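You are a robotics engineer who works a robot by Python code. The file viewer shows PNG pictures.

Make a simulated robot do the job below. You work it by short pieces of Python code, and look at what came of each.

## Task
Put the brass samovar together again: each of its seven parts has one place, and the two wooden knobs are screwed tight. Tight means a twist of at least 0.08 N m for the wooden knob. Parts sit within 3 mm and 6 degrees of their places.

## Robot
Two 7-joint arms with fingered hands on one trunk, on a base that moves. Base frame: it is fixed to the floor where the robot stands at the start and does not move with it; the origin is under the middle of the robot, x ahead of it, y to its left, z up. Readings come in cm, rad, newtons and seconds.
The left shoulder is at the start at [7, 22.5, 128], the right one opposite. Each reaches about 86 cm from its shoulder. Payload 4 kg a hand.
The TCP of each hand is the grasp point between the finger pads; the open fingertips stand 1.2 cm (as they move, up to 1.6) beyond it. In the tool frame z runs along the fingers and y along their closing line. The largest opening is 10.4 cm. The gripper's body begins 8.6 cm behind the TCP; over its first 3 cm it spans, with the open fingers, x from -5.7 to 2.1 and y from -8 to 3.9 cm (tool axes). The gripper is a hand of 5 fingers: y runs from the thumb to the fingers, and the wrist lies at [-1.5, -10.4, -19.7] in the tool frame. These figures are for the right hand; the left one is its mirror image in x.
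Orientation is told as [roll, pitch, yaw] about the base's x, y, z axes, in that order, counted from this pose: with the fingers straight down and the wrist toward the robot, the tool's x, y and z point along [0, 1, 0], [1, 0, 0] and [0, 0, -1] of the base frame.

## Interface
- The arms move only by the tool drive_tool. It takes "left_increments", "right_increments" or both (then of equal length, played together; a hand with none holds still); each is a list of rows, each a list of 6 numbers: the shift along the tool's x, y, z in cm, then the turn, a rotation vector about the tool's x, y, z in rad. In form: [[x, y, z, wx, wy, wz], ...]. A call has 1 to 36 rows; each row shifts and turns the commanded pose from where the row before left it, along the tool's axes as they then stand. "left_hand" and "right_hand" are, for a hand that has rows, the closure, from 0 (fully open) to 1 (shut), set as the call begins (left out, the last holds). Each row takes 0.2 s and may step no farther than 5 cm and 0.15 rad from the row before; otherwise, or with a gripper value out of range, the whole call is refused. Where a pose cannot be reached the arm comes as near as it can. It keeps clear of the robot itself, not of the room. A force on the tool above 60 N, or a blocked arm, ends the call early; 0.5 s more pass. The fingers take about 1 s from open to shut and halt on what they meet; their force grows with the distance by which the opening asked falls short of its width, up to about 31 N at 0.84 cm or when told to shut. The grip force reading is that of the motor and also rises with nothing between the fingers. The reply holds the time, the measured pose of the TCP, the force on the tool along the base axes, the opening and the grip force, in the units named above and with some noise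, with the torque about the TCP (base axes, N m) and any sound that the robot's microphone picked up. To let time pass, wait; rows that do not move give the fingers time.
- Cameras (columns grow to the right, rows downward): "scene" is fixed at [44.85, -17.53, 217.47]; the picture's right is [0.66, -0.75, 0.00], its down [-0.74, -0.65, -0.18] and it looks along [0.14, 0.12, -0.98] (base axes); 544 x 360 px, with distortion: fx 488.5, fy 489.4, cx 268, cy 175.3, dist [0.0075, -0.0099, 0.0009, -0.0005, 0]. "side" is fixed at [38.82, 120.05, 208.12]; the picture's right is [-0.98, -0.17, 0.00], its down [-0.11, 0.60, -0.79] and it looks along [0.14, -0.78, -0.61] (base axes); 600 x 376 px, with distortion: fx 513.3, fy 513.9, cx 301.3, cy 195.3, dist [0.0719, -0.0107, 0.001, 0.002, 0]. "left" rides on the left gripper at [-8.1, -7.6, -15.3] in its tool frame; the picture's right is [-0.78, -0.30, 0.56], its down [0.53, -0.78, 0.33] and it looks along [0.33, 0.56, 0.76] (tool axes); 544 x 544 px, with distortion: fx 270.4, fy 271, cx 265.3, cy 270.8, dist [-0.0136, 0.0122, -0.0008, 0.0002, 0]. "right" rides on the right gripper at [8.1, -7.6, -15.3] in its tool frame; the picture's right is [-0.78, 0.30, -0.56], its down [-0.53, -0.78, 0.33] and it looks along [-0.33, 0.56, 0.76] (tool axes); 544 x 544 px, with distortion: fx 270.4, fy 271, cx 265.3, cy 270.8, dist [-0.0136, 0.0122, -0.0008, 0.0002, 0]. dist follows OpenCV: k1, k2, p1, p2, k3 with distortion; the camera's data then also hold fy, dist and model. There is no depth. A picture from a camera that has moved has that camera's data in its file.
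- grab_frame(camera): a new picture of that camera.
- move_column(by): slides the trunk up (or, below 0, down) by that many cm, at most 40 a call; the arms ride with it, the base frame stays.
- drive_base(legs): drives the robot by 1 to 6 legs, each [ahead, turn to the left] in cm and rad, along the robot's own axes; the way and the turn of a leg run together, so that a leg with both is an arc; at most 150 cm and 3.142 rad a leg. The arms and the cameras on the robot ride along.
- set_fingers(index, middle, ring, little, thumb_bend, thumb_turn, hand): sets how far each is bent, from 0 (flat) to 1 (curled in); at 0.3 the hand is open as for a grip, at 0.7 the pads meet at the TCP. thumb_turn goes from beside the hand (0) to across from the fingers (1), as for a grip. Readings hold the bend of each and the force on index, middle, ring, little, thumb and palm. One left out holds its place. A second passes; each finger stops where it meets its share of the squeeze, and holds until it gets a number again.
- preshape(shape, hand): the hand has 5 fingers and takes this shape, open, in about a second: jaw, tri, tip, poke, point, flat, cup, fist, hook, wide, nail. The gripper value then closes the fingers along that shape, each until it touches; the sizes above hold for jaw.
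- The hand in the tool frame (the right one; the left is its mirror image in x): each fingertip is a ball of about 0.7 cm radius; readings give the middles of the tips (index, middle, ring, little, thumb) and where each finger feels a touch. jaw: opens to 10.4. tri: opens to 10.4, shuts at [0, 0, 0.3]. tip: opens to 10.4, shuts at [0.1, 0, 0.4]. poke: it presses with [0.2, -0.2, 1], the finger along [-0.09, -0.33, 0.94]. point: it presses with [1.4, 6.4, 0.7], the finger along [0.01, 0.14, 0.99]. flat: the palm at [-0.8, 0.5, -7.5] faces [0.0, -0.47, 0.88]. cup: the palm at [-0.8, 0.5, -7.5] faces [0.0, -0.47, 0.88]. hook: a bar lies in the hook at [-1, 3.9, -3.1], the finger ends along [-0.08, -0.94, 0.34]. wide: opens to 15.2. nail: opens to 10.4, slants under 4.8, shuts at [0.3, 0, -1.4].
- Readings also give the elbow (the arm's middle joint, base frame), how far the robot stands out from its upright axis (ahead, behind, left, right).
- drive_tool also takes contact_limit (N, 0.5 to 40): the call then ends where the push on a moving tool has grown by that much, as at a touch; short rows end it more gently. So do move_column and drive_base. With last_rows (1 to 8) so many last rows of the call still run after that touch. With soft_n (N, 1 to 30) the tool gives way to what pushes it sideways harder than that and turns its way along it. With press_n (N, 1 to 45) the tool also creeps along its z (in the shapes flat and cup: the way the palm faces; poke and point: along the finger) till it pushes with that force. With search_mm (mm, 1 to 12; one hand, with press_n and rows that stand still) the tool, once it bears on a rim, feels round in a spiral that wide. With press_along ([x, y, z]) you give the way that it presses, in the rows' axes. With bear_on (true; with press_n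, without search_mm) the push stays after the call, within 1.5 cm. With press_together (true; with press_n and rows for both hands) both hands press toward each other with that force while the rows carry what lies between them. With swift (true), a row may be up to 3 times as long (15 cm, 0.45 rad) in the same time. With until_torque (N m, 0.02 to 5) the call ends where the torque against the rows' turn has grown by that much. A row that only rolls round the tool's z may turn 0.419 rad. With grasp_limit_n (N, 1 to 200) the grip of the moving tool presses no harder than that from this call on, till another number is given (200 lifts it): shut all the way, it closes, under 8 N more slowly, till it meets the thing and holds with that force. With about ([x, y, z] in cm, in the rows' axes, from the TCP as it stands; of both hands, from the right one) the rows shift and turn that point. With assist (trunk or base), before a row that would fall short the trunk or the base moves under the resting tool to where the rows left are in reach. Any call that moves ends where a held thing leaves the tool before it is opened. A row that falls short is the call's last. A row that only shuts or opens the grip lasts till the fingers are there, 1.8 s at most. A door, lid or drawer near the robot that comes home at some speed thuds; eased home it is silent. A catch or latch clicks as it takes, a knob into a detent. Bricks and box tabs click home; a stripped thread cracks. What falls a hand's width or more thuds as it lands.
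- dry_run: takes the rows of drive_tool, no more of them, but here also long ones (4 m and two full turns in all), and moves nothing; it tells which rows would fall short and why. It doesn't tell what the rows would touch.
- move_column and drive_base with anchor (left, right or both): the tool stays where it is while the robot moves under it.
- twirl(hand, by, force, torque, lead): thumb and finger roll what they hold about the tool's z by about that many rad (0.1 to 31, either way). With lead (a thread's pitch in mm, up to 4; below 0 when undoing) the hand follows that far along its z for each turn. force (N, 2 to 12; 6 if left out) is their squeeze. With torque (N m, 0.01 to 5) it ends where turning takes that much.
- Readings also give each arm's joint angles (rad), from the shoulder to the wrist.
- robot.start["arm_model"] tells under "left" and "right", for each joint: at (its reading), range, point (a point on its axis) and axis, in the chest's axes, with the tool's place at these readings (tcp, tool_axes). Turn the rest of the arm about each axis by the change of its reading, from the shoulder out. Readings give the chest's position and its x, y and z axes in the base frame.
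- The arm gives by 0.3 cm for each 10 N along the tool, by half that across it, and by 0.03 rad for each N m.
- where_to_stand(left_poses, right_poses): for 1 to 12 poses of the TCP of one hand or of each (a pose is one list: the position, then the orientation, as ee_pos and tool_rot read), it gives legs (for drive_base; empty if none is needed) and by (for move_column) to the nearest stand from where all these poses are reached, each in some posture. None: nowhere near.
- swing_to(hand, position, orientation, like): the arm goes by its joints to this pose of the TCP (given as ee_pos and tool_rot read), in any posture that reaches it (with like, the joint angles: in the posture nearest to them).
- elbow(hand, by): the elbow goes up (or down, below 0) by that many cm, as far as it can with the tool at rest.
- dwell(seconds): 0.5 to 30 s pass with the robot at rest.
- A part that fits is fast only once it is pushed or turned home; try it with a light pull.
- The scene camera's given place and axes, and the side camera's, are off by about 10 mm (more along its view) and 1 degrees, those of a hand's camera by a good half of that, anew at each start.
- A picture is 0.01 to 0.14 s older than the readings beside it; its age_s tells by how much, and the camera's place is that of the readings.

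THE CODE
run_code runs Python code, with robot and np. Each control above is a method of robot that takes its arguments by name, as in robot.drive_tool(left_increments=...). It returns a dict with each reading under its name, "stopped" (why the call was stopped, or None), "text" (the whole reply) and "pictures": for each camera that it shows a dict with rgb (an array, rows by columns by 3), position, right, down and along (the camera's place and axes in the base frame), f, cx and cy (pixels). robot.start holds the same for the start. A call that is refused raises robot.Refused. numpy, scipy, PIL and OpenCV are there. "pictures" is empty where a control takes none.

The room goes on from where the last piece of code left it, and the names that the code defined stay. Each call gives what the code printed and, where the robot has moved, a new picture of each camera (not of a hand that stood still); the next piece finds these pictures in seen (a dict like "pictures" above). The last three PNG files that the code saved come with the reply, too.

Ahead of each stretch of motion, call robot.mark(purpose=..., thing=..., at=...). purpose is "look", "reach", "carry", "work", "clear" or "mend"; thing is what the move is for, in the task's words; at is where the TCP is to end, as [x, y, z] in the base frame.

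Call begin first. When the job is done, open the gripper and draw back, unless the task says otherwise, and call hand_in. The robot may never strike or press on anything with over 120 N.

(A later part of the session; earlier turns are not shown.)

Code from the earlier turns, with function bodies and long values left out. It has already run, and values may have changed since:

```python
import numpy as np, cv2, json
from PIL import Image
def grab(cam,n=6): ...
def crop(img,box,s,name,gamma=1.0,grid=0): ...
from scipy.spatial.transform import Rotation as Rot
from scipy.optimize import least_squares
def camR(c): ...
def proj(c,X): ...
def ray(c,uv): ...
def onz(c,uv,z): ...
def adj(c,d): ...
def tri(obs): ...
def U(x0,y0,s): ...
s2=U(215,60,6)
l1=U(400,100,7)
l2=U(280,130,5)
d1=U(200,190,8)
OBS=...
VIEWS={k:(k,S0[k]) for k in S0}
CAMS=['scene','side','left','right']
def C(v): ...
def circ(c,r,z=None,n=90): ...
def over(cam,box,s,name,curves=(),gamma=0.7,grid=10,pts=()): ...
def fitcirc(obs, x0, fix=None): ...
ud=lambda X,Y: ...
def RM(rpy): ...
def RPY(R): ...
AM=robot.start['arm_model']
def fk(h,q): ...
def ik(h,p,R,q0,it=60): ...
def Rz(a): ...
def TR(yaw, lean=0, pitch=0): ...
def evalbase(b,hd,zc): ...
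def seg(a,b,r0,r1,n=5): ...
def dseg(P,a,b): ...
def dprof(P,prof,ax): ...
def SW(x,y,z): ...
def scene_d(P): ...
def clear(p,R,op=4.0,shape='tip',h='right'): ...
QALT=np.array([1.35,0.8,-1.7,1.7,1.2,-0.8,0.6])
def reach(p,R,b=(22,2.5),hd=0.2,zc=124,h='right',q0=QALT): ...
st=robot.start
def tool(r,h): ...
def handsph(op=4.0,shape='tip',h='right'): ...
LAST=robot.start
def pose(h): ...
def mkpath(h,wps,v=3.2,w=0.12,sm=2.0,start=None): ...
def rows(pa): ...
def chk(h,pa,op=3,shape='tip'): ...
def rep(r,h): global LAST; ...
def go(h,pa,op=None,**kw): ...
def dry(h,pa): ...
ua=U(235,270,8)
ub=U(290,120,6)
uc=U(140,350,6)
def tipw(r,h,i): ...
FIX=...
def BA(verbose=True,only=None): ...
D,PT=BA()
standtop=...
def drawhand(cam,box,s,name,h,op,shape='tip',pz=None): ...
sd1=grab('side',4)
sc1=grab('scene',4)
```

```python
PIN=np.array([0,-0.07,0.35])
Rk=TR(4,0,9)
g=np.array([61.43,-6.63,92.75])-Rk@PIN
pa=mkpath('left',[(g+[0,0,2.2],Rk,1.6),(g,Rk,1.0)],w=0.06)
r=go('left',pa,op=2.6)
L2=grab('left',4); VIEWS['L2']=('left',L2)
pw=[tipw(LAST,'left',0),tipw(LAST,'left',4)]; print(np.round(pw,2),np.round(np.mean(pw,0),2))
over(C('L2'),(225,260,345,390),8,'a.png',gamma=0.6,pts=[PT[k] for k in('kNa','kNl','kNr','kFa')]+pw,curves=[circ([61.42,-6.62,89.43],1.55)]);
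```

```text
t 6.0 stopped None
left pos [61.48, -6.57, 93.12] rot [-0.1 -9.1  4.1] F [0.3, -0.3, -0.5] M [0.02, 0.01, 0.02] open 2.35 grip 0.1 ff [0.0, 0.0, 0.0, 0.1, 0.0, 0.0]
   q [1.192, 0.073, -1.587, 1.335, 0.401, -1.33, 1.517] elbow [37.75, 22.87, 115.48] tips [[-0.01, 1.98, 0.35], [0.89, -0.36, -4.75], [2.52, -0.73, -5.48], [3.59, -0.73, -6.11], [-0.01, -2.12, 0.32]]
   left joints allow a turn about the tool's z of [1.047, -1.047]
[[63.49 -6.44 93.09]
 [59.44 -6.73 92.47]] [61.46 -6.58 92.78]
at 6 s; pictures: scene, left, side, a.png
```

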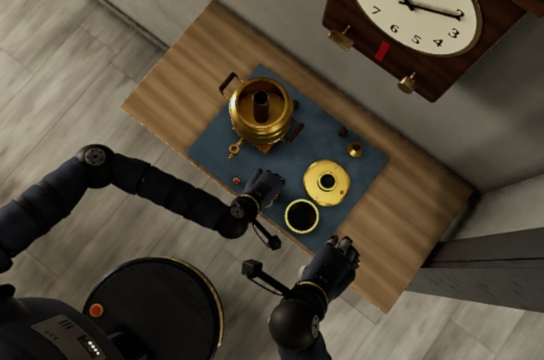

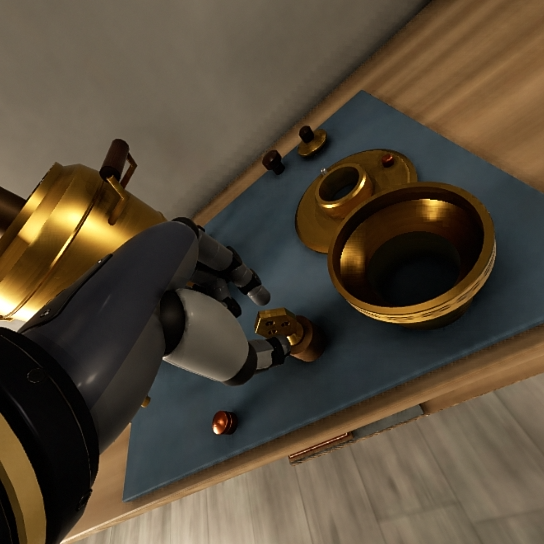

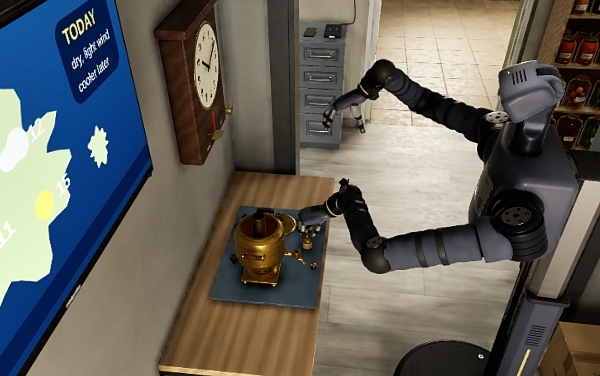

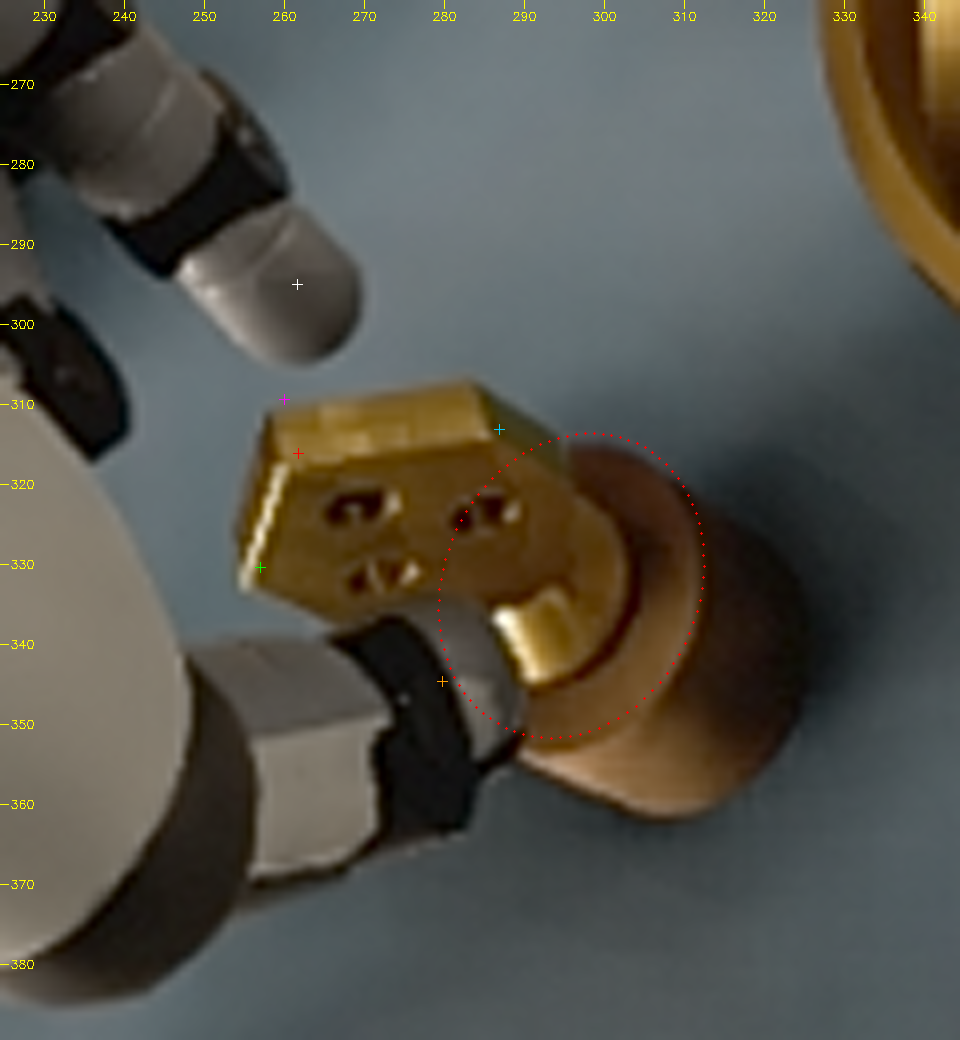

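```python
Z=[[0,0,0,0,0,0]]
r=go('left',Z,op=0,grasp_limit_n=8)
L3=grab('left',4); VIEWS['L3']=('left',L3)
pw=[tipw(LAST,'left',0),tipw(LAST,'left',4)]; print(np.round(pw,2),np.round(np.mean(pw,0),2))
over(C('L3'),(225,260,345,390),8,'a.png',gamma=0.6,pts=[PT[k] for k in('kNa','kNl','kNr','kFa')]+pw,curves=[circ([61.42,-6.62,89.43],1.55)]);
```

```text
t 7.3 stopped None
left pos [61.49, -6.58, 93.14] rot [-0.1 -9.1  4.1] F [0.4, -0.4, -0.2] M [-0.01, 0.03, 0.03] open 0.11 grip 7.9 ff [6.2, 0.0, 0.0, 0.0, 6.3, 0.0]
   q [1.192, 0.073, -1.587, 1.335, 0.401, -1.33, 1.517] elbow [37.75, 22.87, 115.48] tips [[-0.07, 0.62, 0.44], [0.94, -0.4, -4.97], [2.48, -0.72, -5.77], [3.77, -0.81, -6.25], [-0.04, -0.96, 0.33]]
   left_mean force [-0.27, -0.13, 0.03]
   left_touch [[-0.12, 0.21, 0.35], None, None, None, [0.08, -0.38, 0.33]]
   right_mean force [0.17, 0.1, -0.29]
   left joints allow a turn about the tool's z of [1.047, -1.047]
[[62.18 -6.6  92.8 ]
 [60.6  -6.68 92.66]] [61.39 -6.64 92.73]
at 7 s; pictures: scene, left, side, a.png
```

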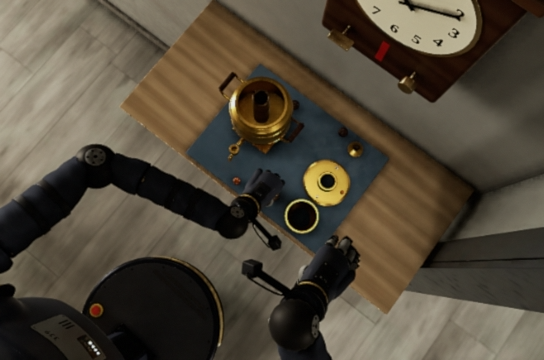

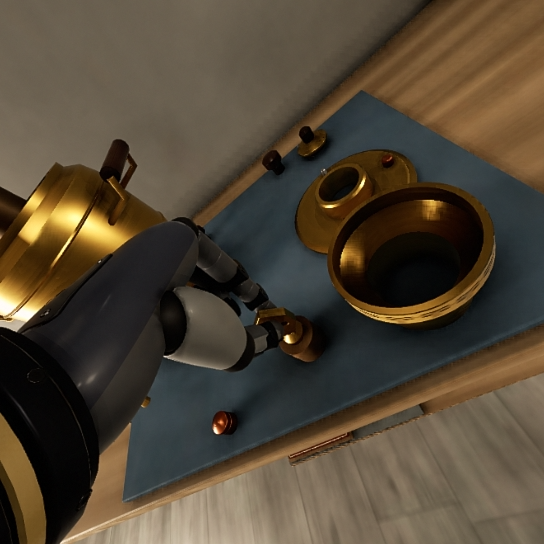

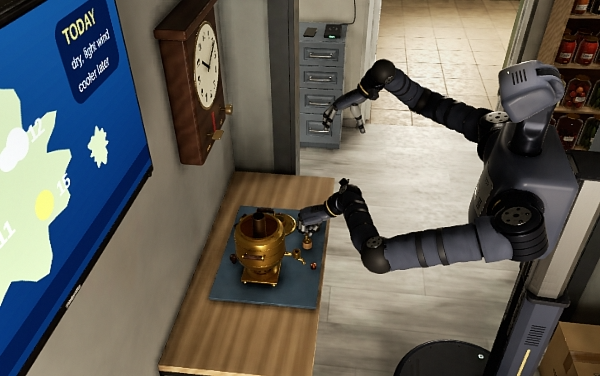

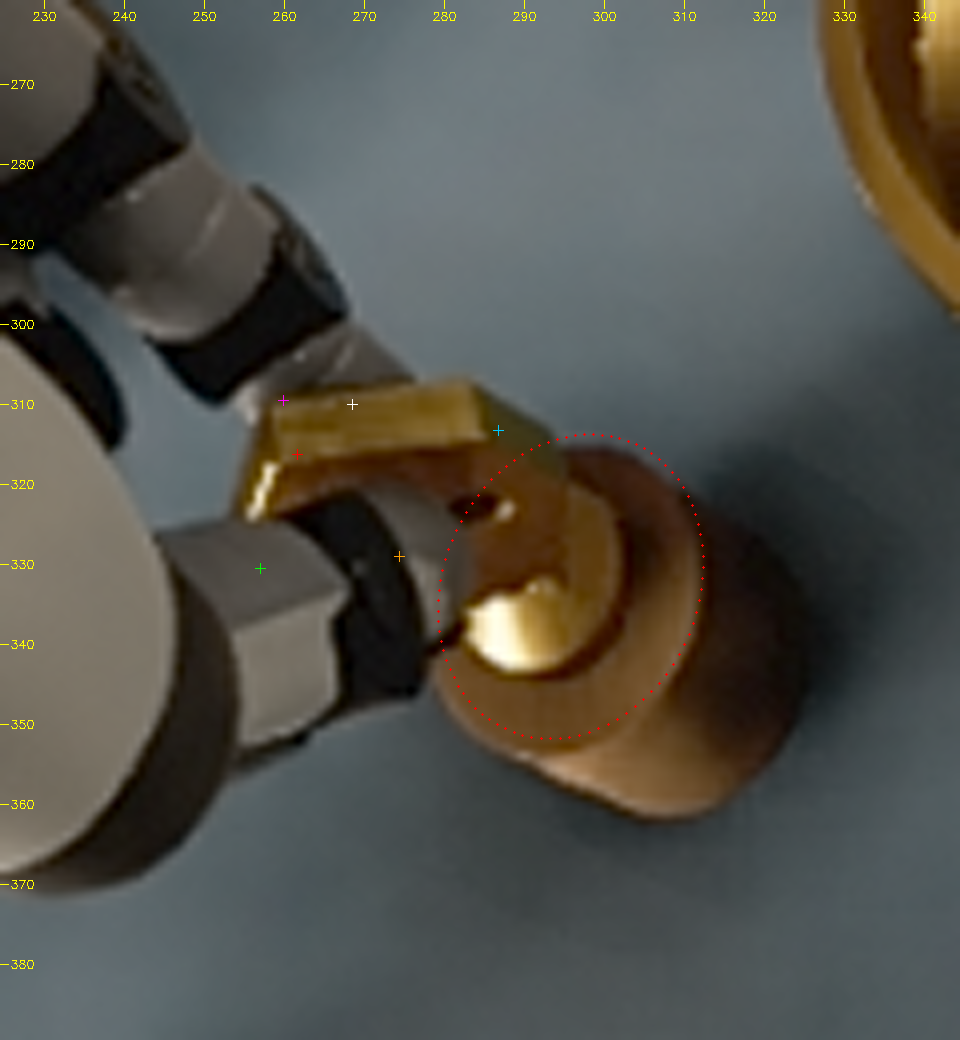

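```python
AX=PT['chim'][:2].copy()
pk,Rk=pose('left')
offk=pk-np.array([61.42,-6.62,89.43]); print(offk)
seat=PT['tap']+offk
robot.mark(purpose='carry',thing='tap key',at=seat.round(1).tolist())
pa=mkpath('left',[(pk+[0,0,3.2],Rk,1.0),(pk+[0,0,5.5],Rk,2.0),([60.3,0.5,104.5],Rk),(seat+[-0.3,-1.5,3.9],Rk,2.4),(seat+[0,0,3.6],Rk,1.2)])
chk('left',pa,0.5)
r=go('left',pa)
L4=grab('left',4); VIEWS['L4']=('left',L4)
over(C('L4'),(235,270,375,410),7,'a.png',gamma=0.6,pts=[PT['tap'],PT['spout']],curves=[circ(PT['tap'],1.3),circ(PT['tap'],0.65)])
sd1=grab('side',6); over(adj(sd1,D['side']),(260,205,330,275),12,'b.png',pts=[PT['tap']]);
```

```text
[0.07 0.04 3.71]
13 rows; clearance {'body': 1.1, 'handle': 5.8, 'tap': 5.8, 'wall': 28.8, 'clock': 26.7, 'door': 33.2, 'table': 5.4, 'crown': 4.3}
t 10.4 stopped None
left pos [62.11, 7.66, 105.3] rot [-0.1 -9.1  4.1] F [0.1, -0.8, -0.2] M [0.0, -0.01, 0.01] open 0.08 grip 8.1 ff [8.2, 0.1, 0.1, 0.1, 8.3, 0.0]
   q [1.351, 0.501, -1.438, 1.74, 0.607, -1.408, 1.335] elbow [36.32, 36.87, 122.01] tips [[-0.18, 0.66, 0.37], [0.88, -0.19, -5.91], [2.4, -0.51, -6.49], [3.73, -0.6, -7.01], [0.05, -0.94, 0.2]]
   left_touch [[-0.15, 0.27, 0.5], None, None, None, [-0.17, -0.27, 0.38]]
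   left joints allow a turn about the tool's z of [2.967, -2.269]
at 10 s; pictures: scene, left, side, a.png, b.png
```

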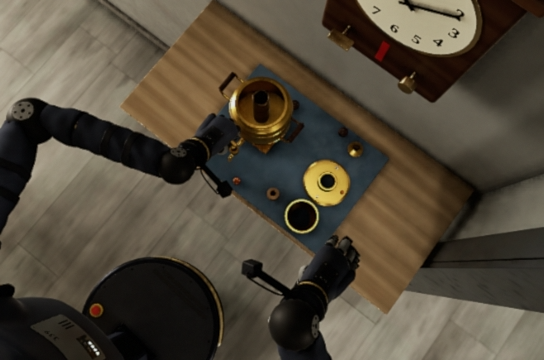

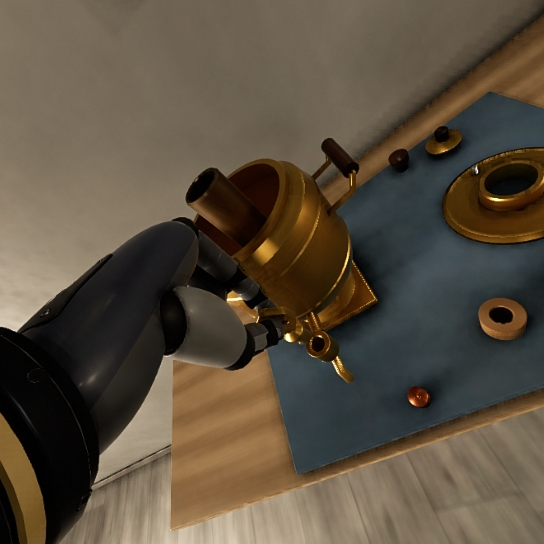

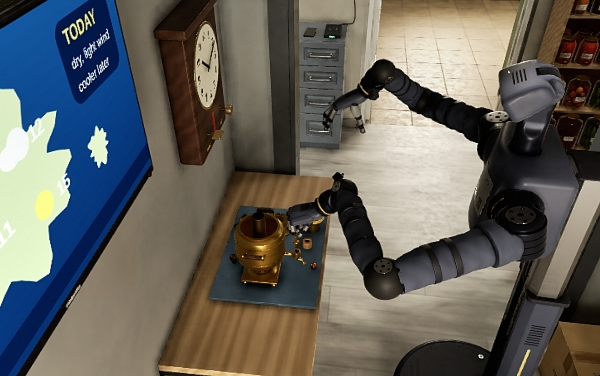

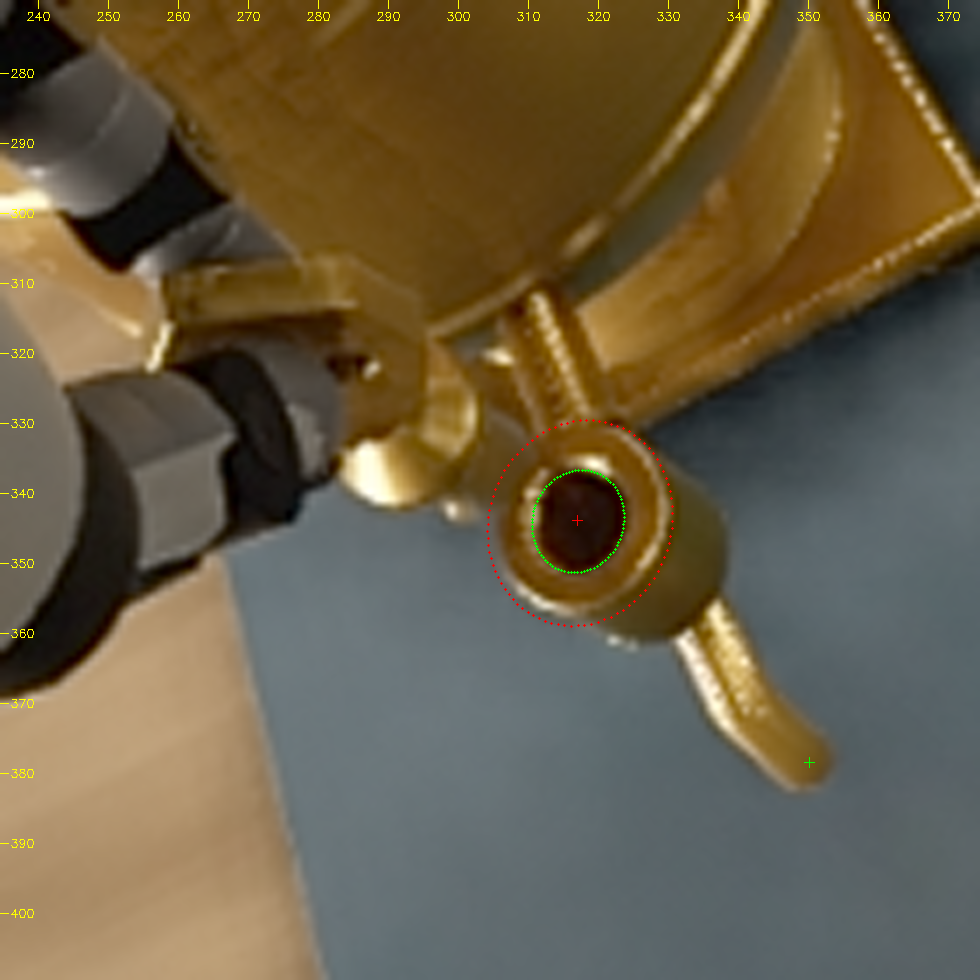

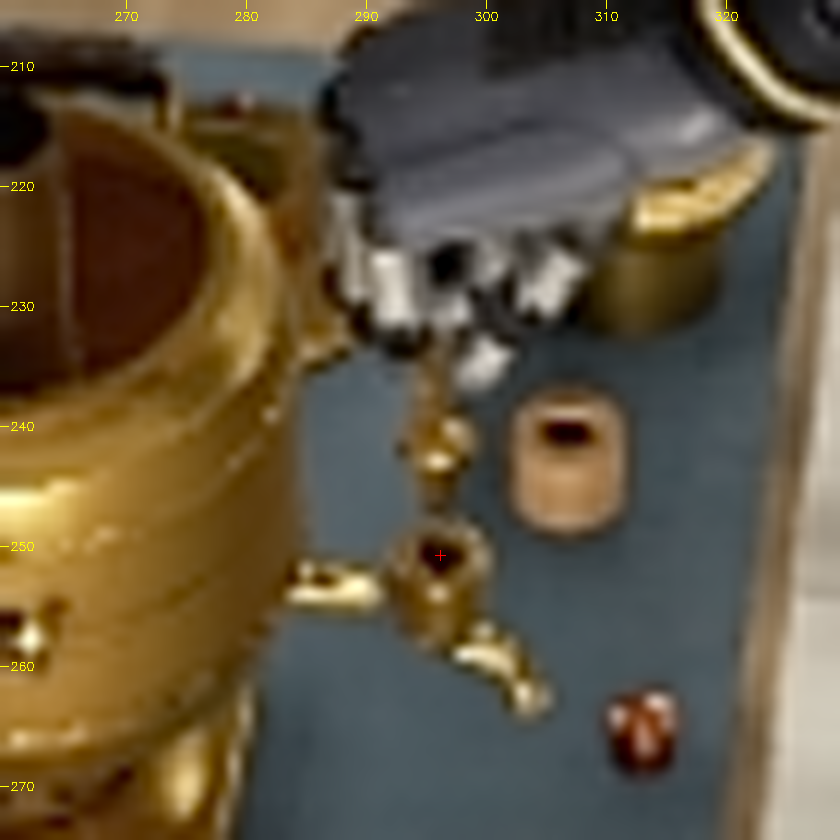

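```python
pk4,Rk4=pose('left')
k0=pk4-offk
def keycur(dx,dy,tx,ty):
    f=lambda h:k0+np.array([dx+tx*(-h),dy+ty*(-h),h])
    return [circ(f(0.15),0.97),circ(f(-1.0),0.58),circ(f(-2.0),0.55)]
a=over(C('L4'),(265,305,335,365),14,None,gamma=0.55)
b=over(C('L4'),(265,305,335,365),14,None,gamma=0.55,curves=keycur(0.27,0.03,0.05,0))
Image.fromarray(np.vstack([a,b])).save('a.png')
u=U(235,270,7)
print(fitcirc([(C('L4'),[u(341,462),u(362,495),u(395,506),u(432,497),u(465,462),u(478,410),u(465,365),u(440,342)])],[62,7.5,101.7,1],fix={2:k0[2]+0.1}),k0)
print(fitcirc([(C('L3'),[U(225,260,8)(*p) for p in[(465,635),(490,665),(525,675),(570,660),(610,615),(620,565),(605,510),(575,485)]])],[62,7.5,101.7,1],fix={2:89.53}))
print(fitcirc([(C('L2'),[U(225,260,8)(*p) for p in[(532,684),(575,672),(612,630),(627,580),(612,525),(580,497)]])],[62,7.5,101.7,1],fix={2:89.53}))
print(fitcirc([(C('L4'),[u(*p) for p in[(531,520),(545,560),(578,574),(612,555),(625,515),(610,480),(578,470),(545,485)]])],[62,7.5,97.9,.6],fix={2:97.89}))
```

```text
(array([ 62.31102794,   7.54336606, 101.69      ,   0.96346922]), np.float64(0.014963222754012965)) [ 62.04   7.62 101.59]
(array([61.56222468, -6.367854  , 89.53      ,  0.9875168 ]), np.float64(0.00887873416299873))
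(array([61.41655626, -6.3957264 , 89.53      ,  0.97237654]), np.float64(0.007036084064670338))
(array([62.10311009,  7.41684255, 97.89      ,  0.66405516]), np.float64(0.009820433151433394))
at 10 s; pictures: a.png
```

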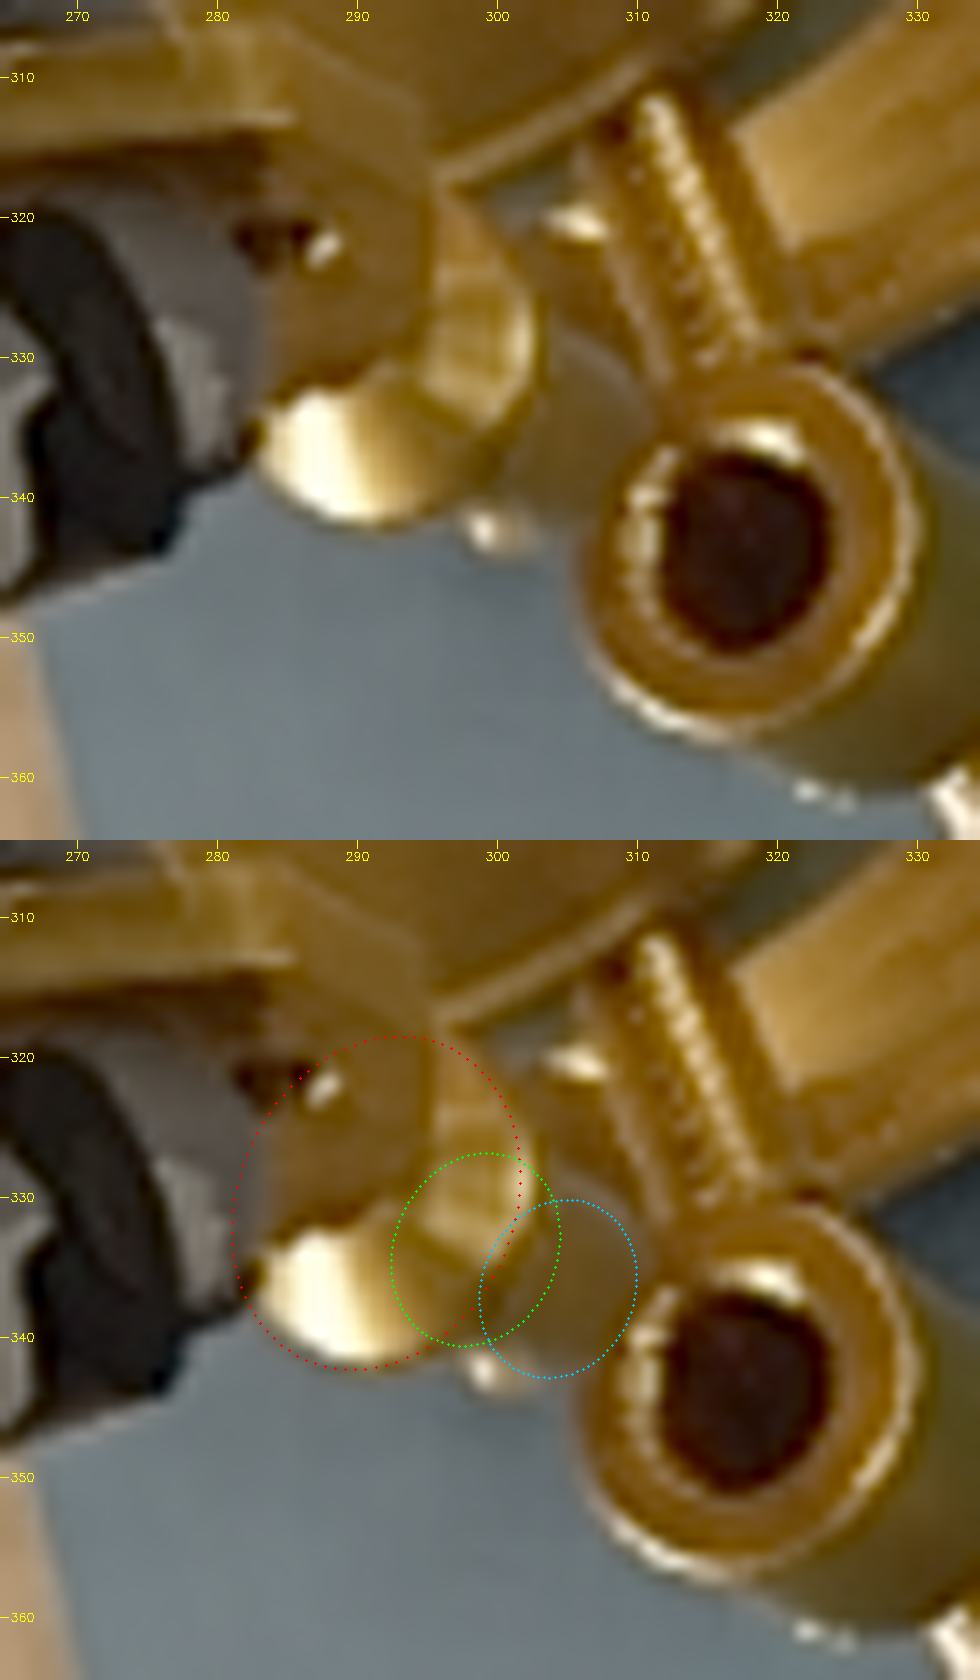

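```python
L2b=L2; 
a=crop(L2['rgb'],(248,300,318,352),14,None,0.5,10); b=crop(grab('left',10)['rgb'],(248,300,318,352),14,None,0.5,10)
Image.fromarray(np.vstack([a,b])).save('a.png')
sd1=grab('side',16); over(adj(sd1,D['side']),(283,228,313,263),28,'b.png',pts=[PT['tap'],[62.11,7.42,99.5],[62.11,7.42,101.7],[62.11,7.42,104]]);
```

```text
at 10 s; pictures: a.png, b.png
```

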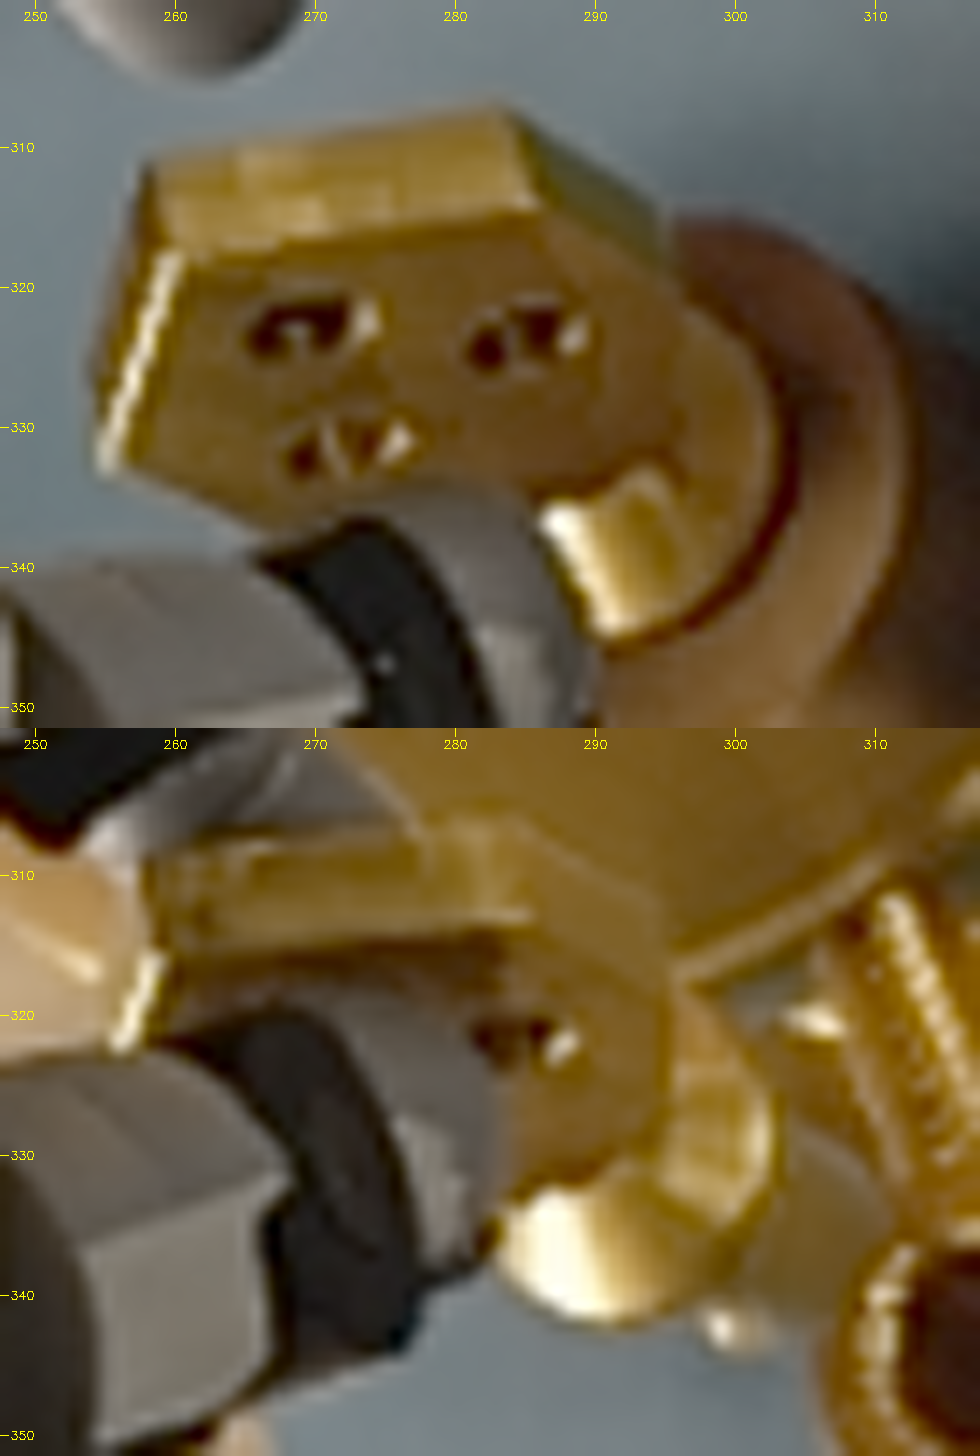

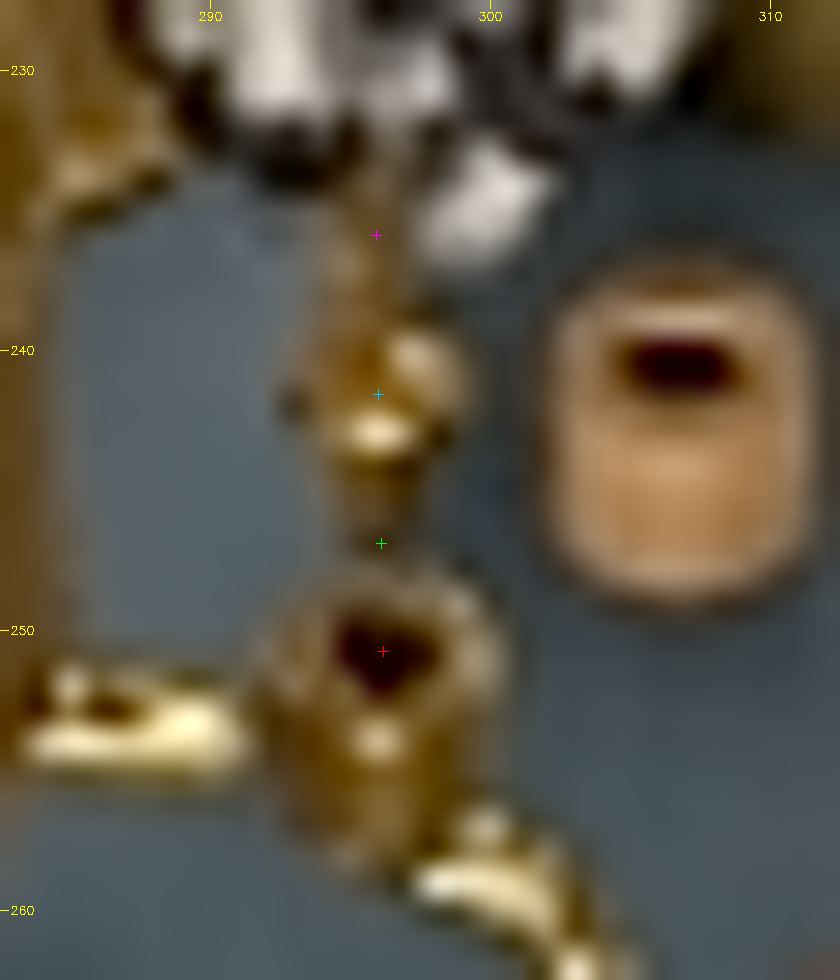

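```python
print(proj(C('L4'),[[62.11,7.42,z] for z in(97.89,99,99.5,100,101,102)]).round(1))
p,R=pose('left')
pin=p+R@PIN
tip=np.array([62.21,7.14,99.4])
def rotabout(p,R,c,rv):
    Q=Rot.from_rotvec(rv).as_matrix(); return c+Q@(p-c),Q@R
p1,R1=rotabout(p,R,tip,np.radians([4.0,0.5,0]))
p1=p1+np.array([62.11,7.42,98.3])-tip
print(p1, np.degrees(RPY(R1)))
p2=p1+[0,0,-1.5]
pin2=p2+R1@PIN
p3,R3=rotabout(p2,R1,pin2,np.radians([0,-4,0])); p3=p3+[0.05,0,-1.45]
print(p3,np.degrees(RPY(R3)),clear(p3,R3,0.3,'tip','left'))
pa=mkpath('left',[(p1,R1,0.7),(p2,R1,0.5),(p3,R3,0.4)],w=0.04,sm=1.5)
r=go('left',pa,contact_limit=4)
L5=grab('left',4)
crop(L5['rgb'],(200,240,350,390),6,'a.png',0.55,10)
sd1=grab('side',8); over(adj(sd1,D['side']),(275,220,320,268),18,'b.png',pts=[PT['tap']]);
```

```text
[[316.9 343.8]
 [310.8 340.5]
 [308.  338.9]
 [305.  337.2]
 [298.8 333.8]
 [292.3 330.2]]
[ 62.06160689   7.5271449  104.22254828] [ 4.01692091 -8.87257561  3.43100007]
[ 62.08674959   7.5271449  101.27285021] [  3.77156946 -12.86531516   3.47729249] {'body': 0.1, 'handle': 7.0, 'tap': 1.9, 'wall': 29.1, 'clock': 29.4, 'door': 45.0, 'table': 13.5, 'crown': 19.9}
t 13.2 stopped stopped in row 10 (left hand): the force on the tool changed by as much as was asked; the commanded pose now lies on the row's line, as far along as the tool got
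left pos [62.18, 7.39, 101.61] rot [  3.6 -12.7   3.4] F [1.2, 1.9, 1.7] M [0.06, -0.02, 0.01] open 0.09 grip 8.2 ff [8.7, 0.0, 0.0, 0.0, 8.2, 0.1]
   q [1.304, 0.469, -1.524, 1.728, 0.461, -1.405, 1.396] elbow [36.63, 35.55, 120.04] tips [[-0.18, 0.66, 0.37], [0.88, -0.19, -5.91], [2.4, -0.51, -6.49], [3.73, -0.6, -7.01], [-0.09, -0.8, 0.26]]
   left_touch [[-0.31, 0.26, 0.38], None, None, None, [-0.09, -0.23, 0.36]]
   left joints allow a turn about the tool's z of [3.316, -2.094]
   heard snap
   stopped in row 10 (left hand) the force on the tool changed by as much as was asked; the commanded pose now lies on the row's line, as far along as the tool got
at 13 s; pictures: scene, left, side, a.png, b.png
```

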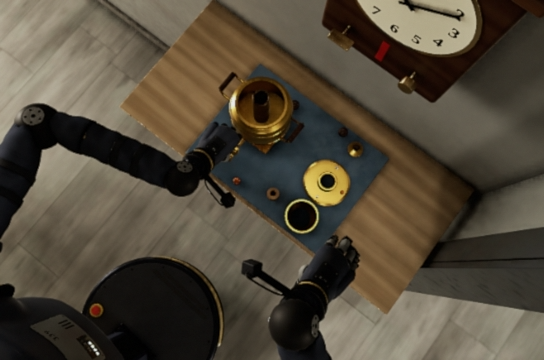

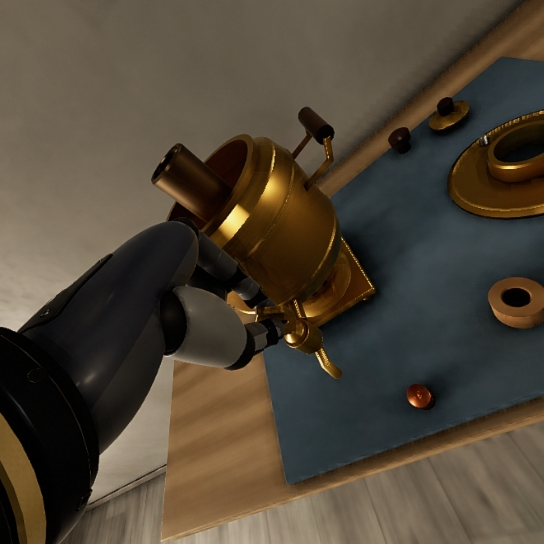

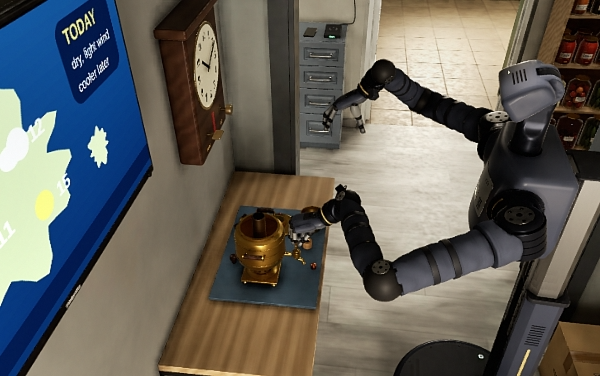

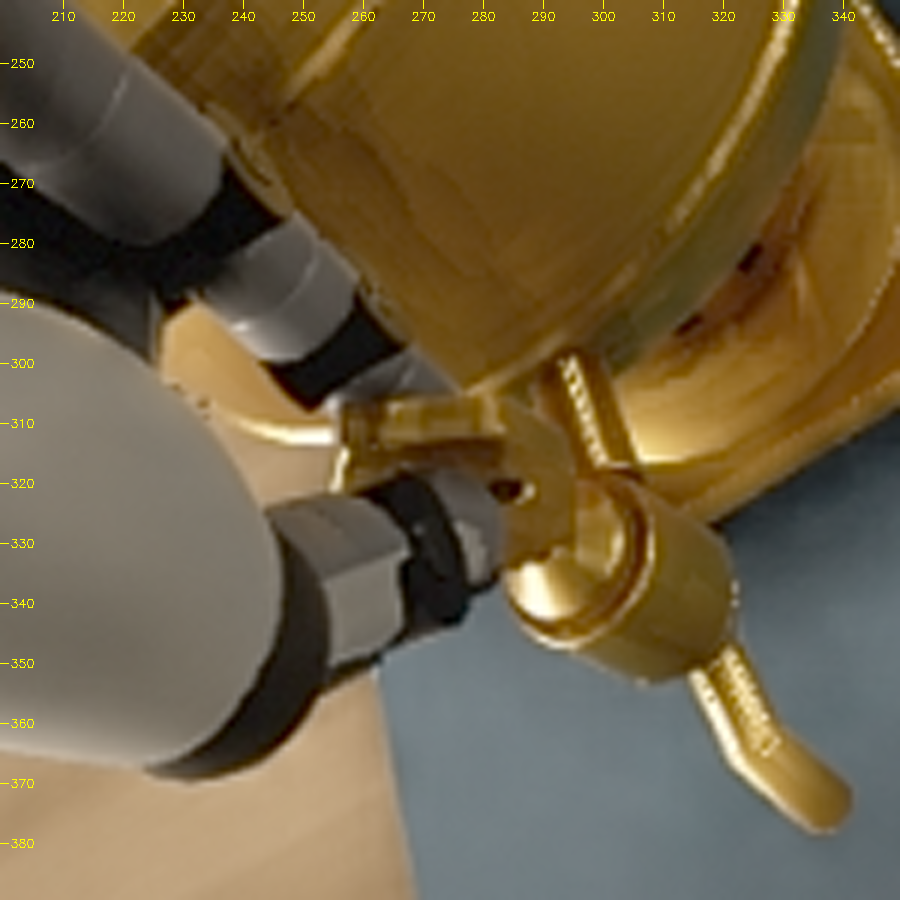

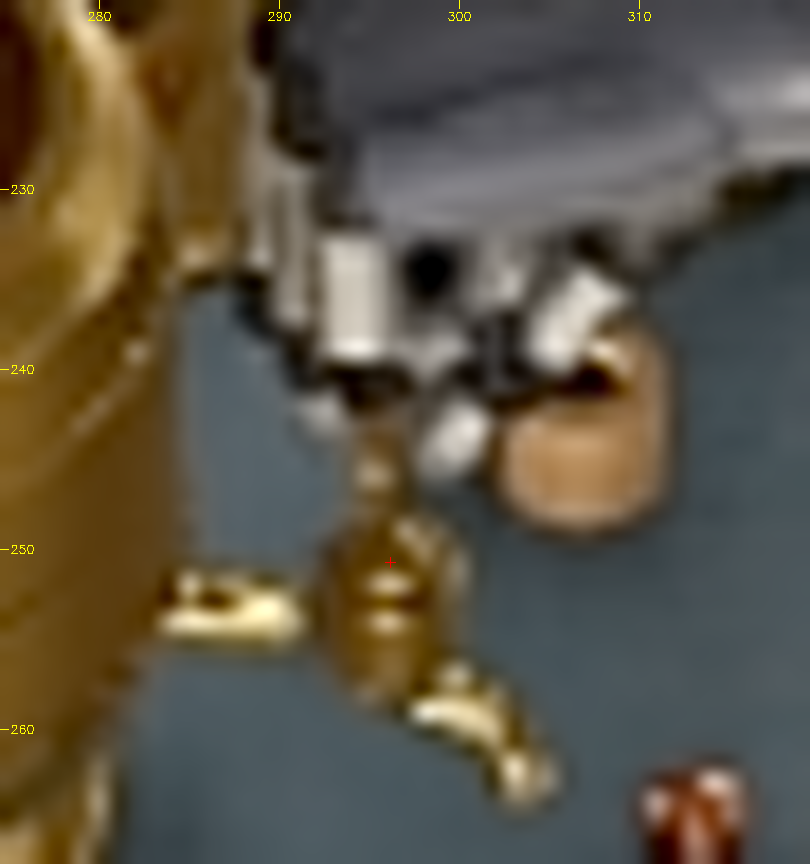

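```python
robot.mark(purpose='work',thing='tap key',at=[62.2,7.4,101.8])
def wrow(h,d,rv=(0,0,0)):
    R=pose(h)[1]; return np.r_[R.T@np.array(d,float),R.T@np.array(rv,float)].round(5).tolist()
r=go('left',[wrow('left',[0.02,0.02,0.09])]*2+Z*3)
L6=grab('left',4)
crop(L6['rgb'],(250,290,340,380),8,'a.png',0.55,10);
```

```text
t 14.3 stopped None
left pos [62.2, 7.38, 101.65] rot [  3.6 -12.5   3.4] F [0.3, 1.9, -1.5] M [-0.02, 0.03, 0.0] open 0.08 grip 8.3 ff [8.2, 0.0, 0.0, 0.0, 7.6, 0.0]
   q [1.304, 0.469, -1.522, 1.73, 0.461, -1.407, 1.395] elbow [36.13, 35.51, 120.35] tips [[-0.16, 0.85, 0.45], [0.88, -0.19, -5.91], [2.4, -0.51, -6.49], [3.73, -0.6, -7.01], [-0.09, -0.8, 0.26]]
   left_mean force [-0.01, 2.23, -1.95]
   left_touch [[-0.23, 0.25, 0.27], None, None, None, [-0.06, -0.3, 0.41]]
   right_mean force [-0.21, -0.03, -0.1]
   left joints allow a turn about the tool's z of [3.142, -2.094]
at 14 s; pictures: scene, side, a.png
```

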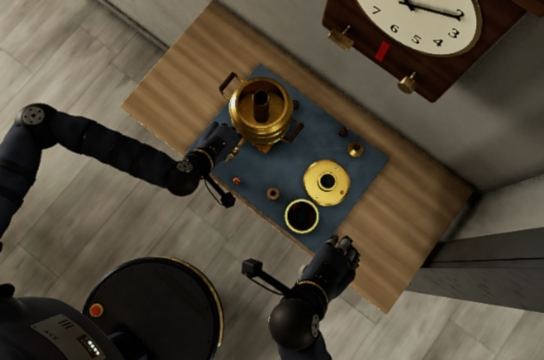

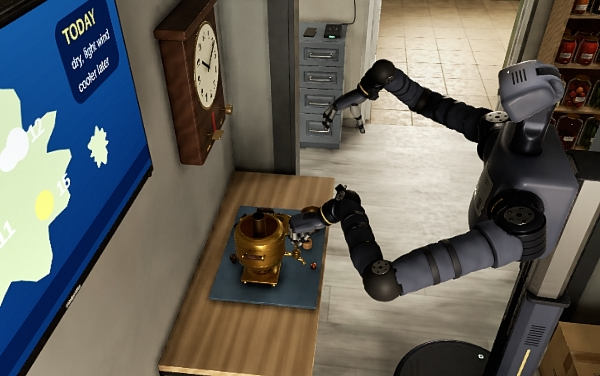

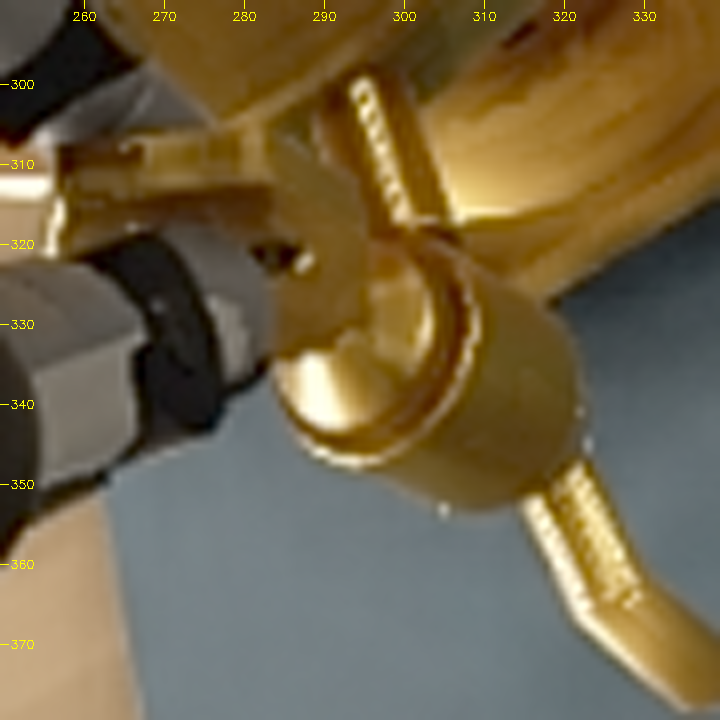

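```python
BD=20.3; BH=0.2
Bp=np.array([-0.06+BD*np.sin(BH)/BH,0.09+BD*(1-np.cos(BH))/BH,0]); BQ=Rz(BH)
def camat(h,p,R):
    s=-1 if h=='left' else 1
    c=dict(VIEWS[h][1]); p0,R0_=tool(st,h); Q=R@R0_.T
    c['position']=p+Q@(c['position']-p0)
    for k in('right','down','along'): c[k]=Q@c[k]
    return adj(c,D[h])
tg=np.array([[68.3,7.8,108],[78,8.5,108],[73.2,8.2,111],[73.2,8.2,119],[73.2,14.4,107]])
for p,R in [([68,30,107],TR(-60,0,10)),([68,30,109],TR(-65,0,20)),([70,31,108],TR(-70,0,20)),([70,31,110],TR(-75,0,25))]:
    p=np.array(p,float); c=camat('left',p,R); S=handsph(2,'tip','left'); Pw=S[:,:3]@R.T+p
    print(c['position'].round(1),proj(c,tg).round(0).tolist(),'ymin',(Pw[:,1]-S[:,3]).min().round(1),reach(p,R,Bp[:2],BH,128,'left',AM['left']['at']))
# right swing
pl=np.array([72.5,-16.5,103]); Rl=TR(45)
plr=BQ.T@(pl-Bp); Rlr=BQ.T@Rl
q1,e,mg,pts=ik('right',plr-np.array([0,0,128.06]),Rlr,QALT); print(plr,np.degrees(RPY(Rlr)),q1.round(2),e,mg)
q0=np.array(LAST['right_joint angles'])
for t in np.linspace(0,1,11):
    p,R,pts,_=fk('right',q0+(q1-q0)*t); p=p+[0,0,128.06]
    print(round(t,1),p.round(1),R[:,2].round(2),'elbow',(pts[3]+[0,0,128]).round(0),min(clear(p,R,10,'jaw').items(),key=lambda x:x[1]))
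```

```text
[ 55.6  35.1 121. ] [[301.0, 108.0], [233.0, 150.0], [246.0, 109.0], [187.0, 32.0], [257.0, 178.0]] ymin 25.8 ([0.99, 0.95, -0.89, 1.77, 1.74, -1.12, -0.63], 0.0, 0.74, [35.0, 55.0, 118.0])
[ 55.1  38.3 121. ] [[311.0, 157.0], [252.0, 194.0], [265.0, 159.0], [219.0, 101.0], [273.0, 214.0]] ymin 26.4 ([0.81, 0.9, -0.63, 1.72, 1.86, -1.19, -0.82], 0.0, 0.79, [34.0, 53.0, 114.0])
[ 57.9  40.4 120. ] [[308.0, 146.0], [248.0, 187.0], [261.0, 150.0], [214.0, 90.0], [273.0, 203.0]] ymin 27.3 ([0.87, 0.82, -0.64, 1.55, 1.89, -1.31, -0.97], 0.0, 0.7, [36.0, 52.0, 114.0])
[ 58.5  42.3 120.8] [[311.0, 179.0], [256.0, 217.0], [268.0, 183.0], [227.0, 132.0], [281.0, 230.0]] ymin 27.7 ([0.87, 0.77, -0.57, 1.47, 1.97, -1.41, -1.06], 0.0, 0.6, [38.0, 51.0, 114.0])
[ 47.65276961 -28.65150882 103.        ] [ 0.         0.        33.5408441] [ 1.11  1.36 -1.24  2.09  1.33 -0.87  0.17] 2.6586074758753436e-14 0.42790814282006595
0.0 [ 52.6 -24.8 123.3] [-0. -0. -1.] elbow [ 29. -47. 124.] ('door', 19.3)
0.1 [ 49.6 -17.  122.3] [-0.17  0.4  -0.9 ] elbow [ 28. -48. 124.] ('handle', 25.5)
0.2 [ 45.8 -10.7 124.7] [-0.35  0.73 -0.58] elbow [ 26. -49. 124.] ('body', 26.5)
0.3 [ 43.7  -7.2 129.9] [-0.4   0.91 -0.09] elbow [ 25. -50. 124.] ('door', 27.9)
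0.4 [ 45.2  -7.  135.6] [-0.2   0.89  0.41] elbow [ 24. -51. 124.] ('door', 25.1)
0.5 [ 50.   -9.9 138.8] [0.22 0.69 0.69] elbow [ 22. -51. 124.] ('door', 21.6)
0.6 [ 56.3 -14.8 137.3] [0.68 0.38 0.62] elbow [ 21. -52. 124.] ('door', 21.5)
0.7 [ 61.  -20.2 130.7] [0.97 0.09 0.21] elbow [ 19. -53. 124.] ('door', 21.1)
0.8 [ 61.4 -24.9 120.7] [ 0.93 -0.1  -0.35] elbow [ 18. -53. 124.] ('door', 17.5)
0.9 [ 56.7 -27.8 110.4] [ 0.56 -0.12 -0.82] elbow [ 17. -54. 124.] ('crown', 17.3)
1.0 [ 47.7 -28.7 103. ] [-0. -0. -1.] elbow [ 15. -54. 125.] ('crown', 11.5)
at 14 s; pictures: none, as the robot has not moved
```

```python
Lp=np.array([69.5,31.5,108.]); LR=TR(-70,0,20)
Lpr=BQ.T@(Lp-Bp)+np.array([-0.06,0.09,0]); LRr=BQ.T@LR
p,R=pose('left')
robot.mark(purpose='clear',thing='tap key',at=Lpr.round(1).tolist())
pa=mkpath('left',[(p+[0,0,2.6],R,1.0),(p+[-2.5,1,5.5],TR(-3,0,14),2.0),(Lpr,LRr)],w=0.135)
pa=[pa[0]]+pa
chk('left',pa,1.6); dry('left',pa)
r=go('left',pa,op=1.7)
```

```text
18 rows; clearance {'body': -0.2, 'handle': 7.1, 'tap': 2.3, 'wall': 28.7, 'clock': 27.7, 'door': 44.9, 'table': 13.7, 'crown': 19.8}
every row is in reach
left fingertips at the last pose, as now bent (base frame): [[54.1, 18.1, 108.1], [54.7, 21.4, 113.7], [56.2, 22.1, 114.1], [57.4, 22.5, 114.6], [54.0, 19.7, 107.6]]
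t 19.1 stopped None
left pos [54.08, 19.02, 108.18] rot [  0.3 -19.9 -81.3] F [-0.8, -0.4, -0.4] M [0.0, -0.01, -0.02] open 1.72 grip 0.0 ff [0.0, 0.0, 0.0, 0.0, 0.0, 0.0]
   q [1.255, 1.016, -1.279, 1.567, 2.271, -1.03, -1.143] elbow [25.49, 49.5, 122.89] tips [[-0.05, 1.63, 0.36], [0.77, -0.31, -4.65], [2.48, -0.66, -5.53], [3.73, -0.84, -6.19], [0.01, -1.62, 0.32]]
   left joints allow a turn about the tool's z of [2.269, -0.698]
at 19 s; pictures: scene, left, side
```

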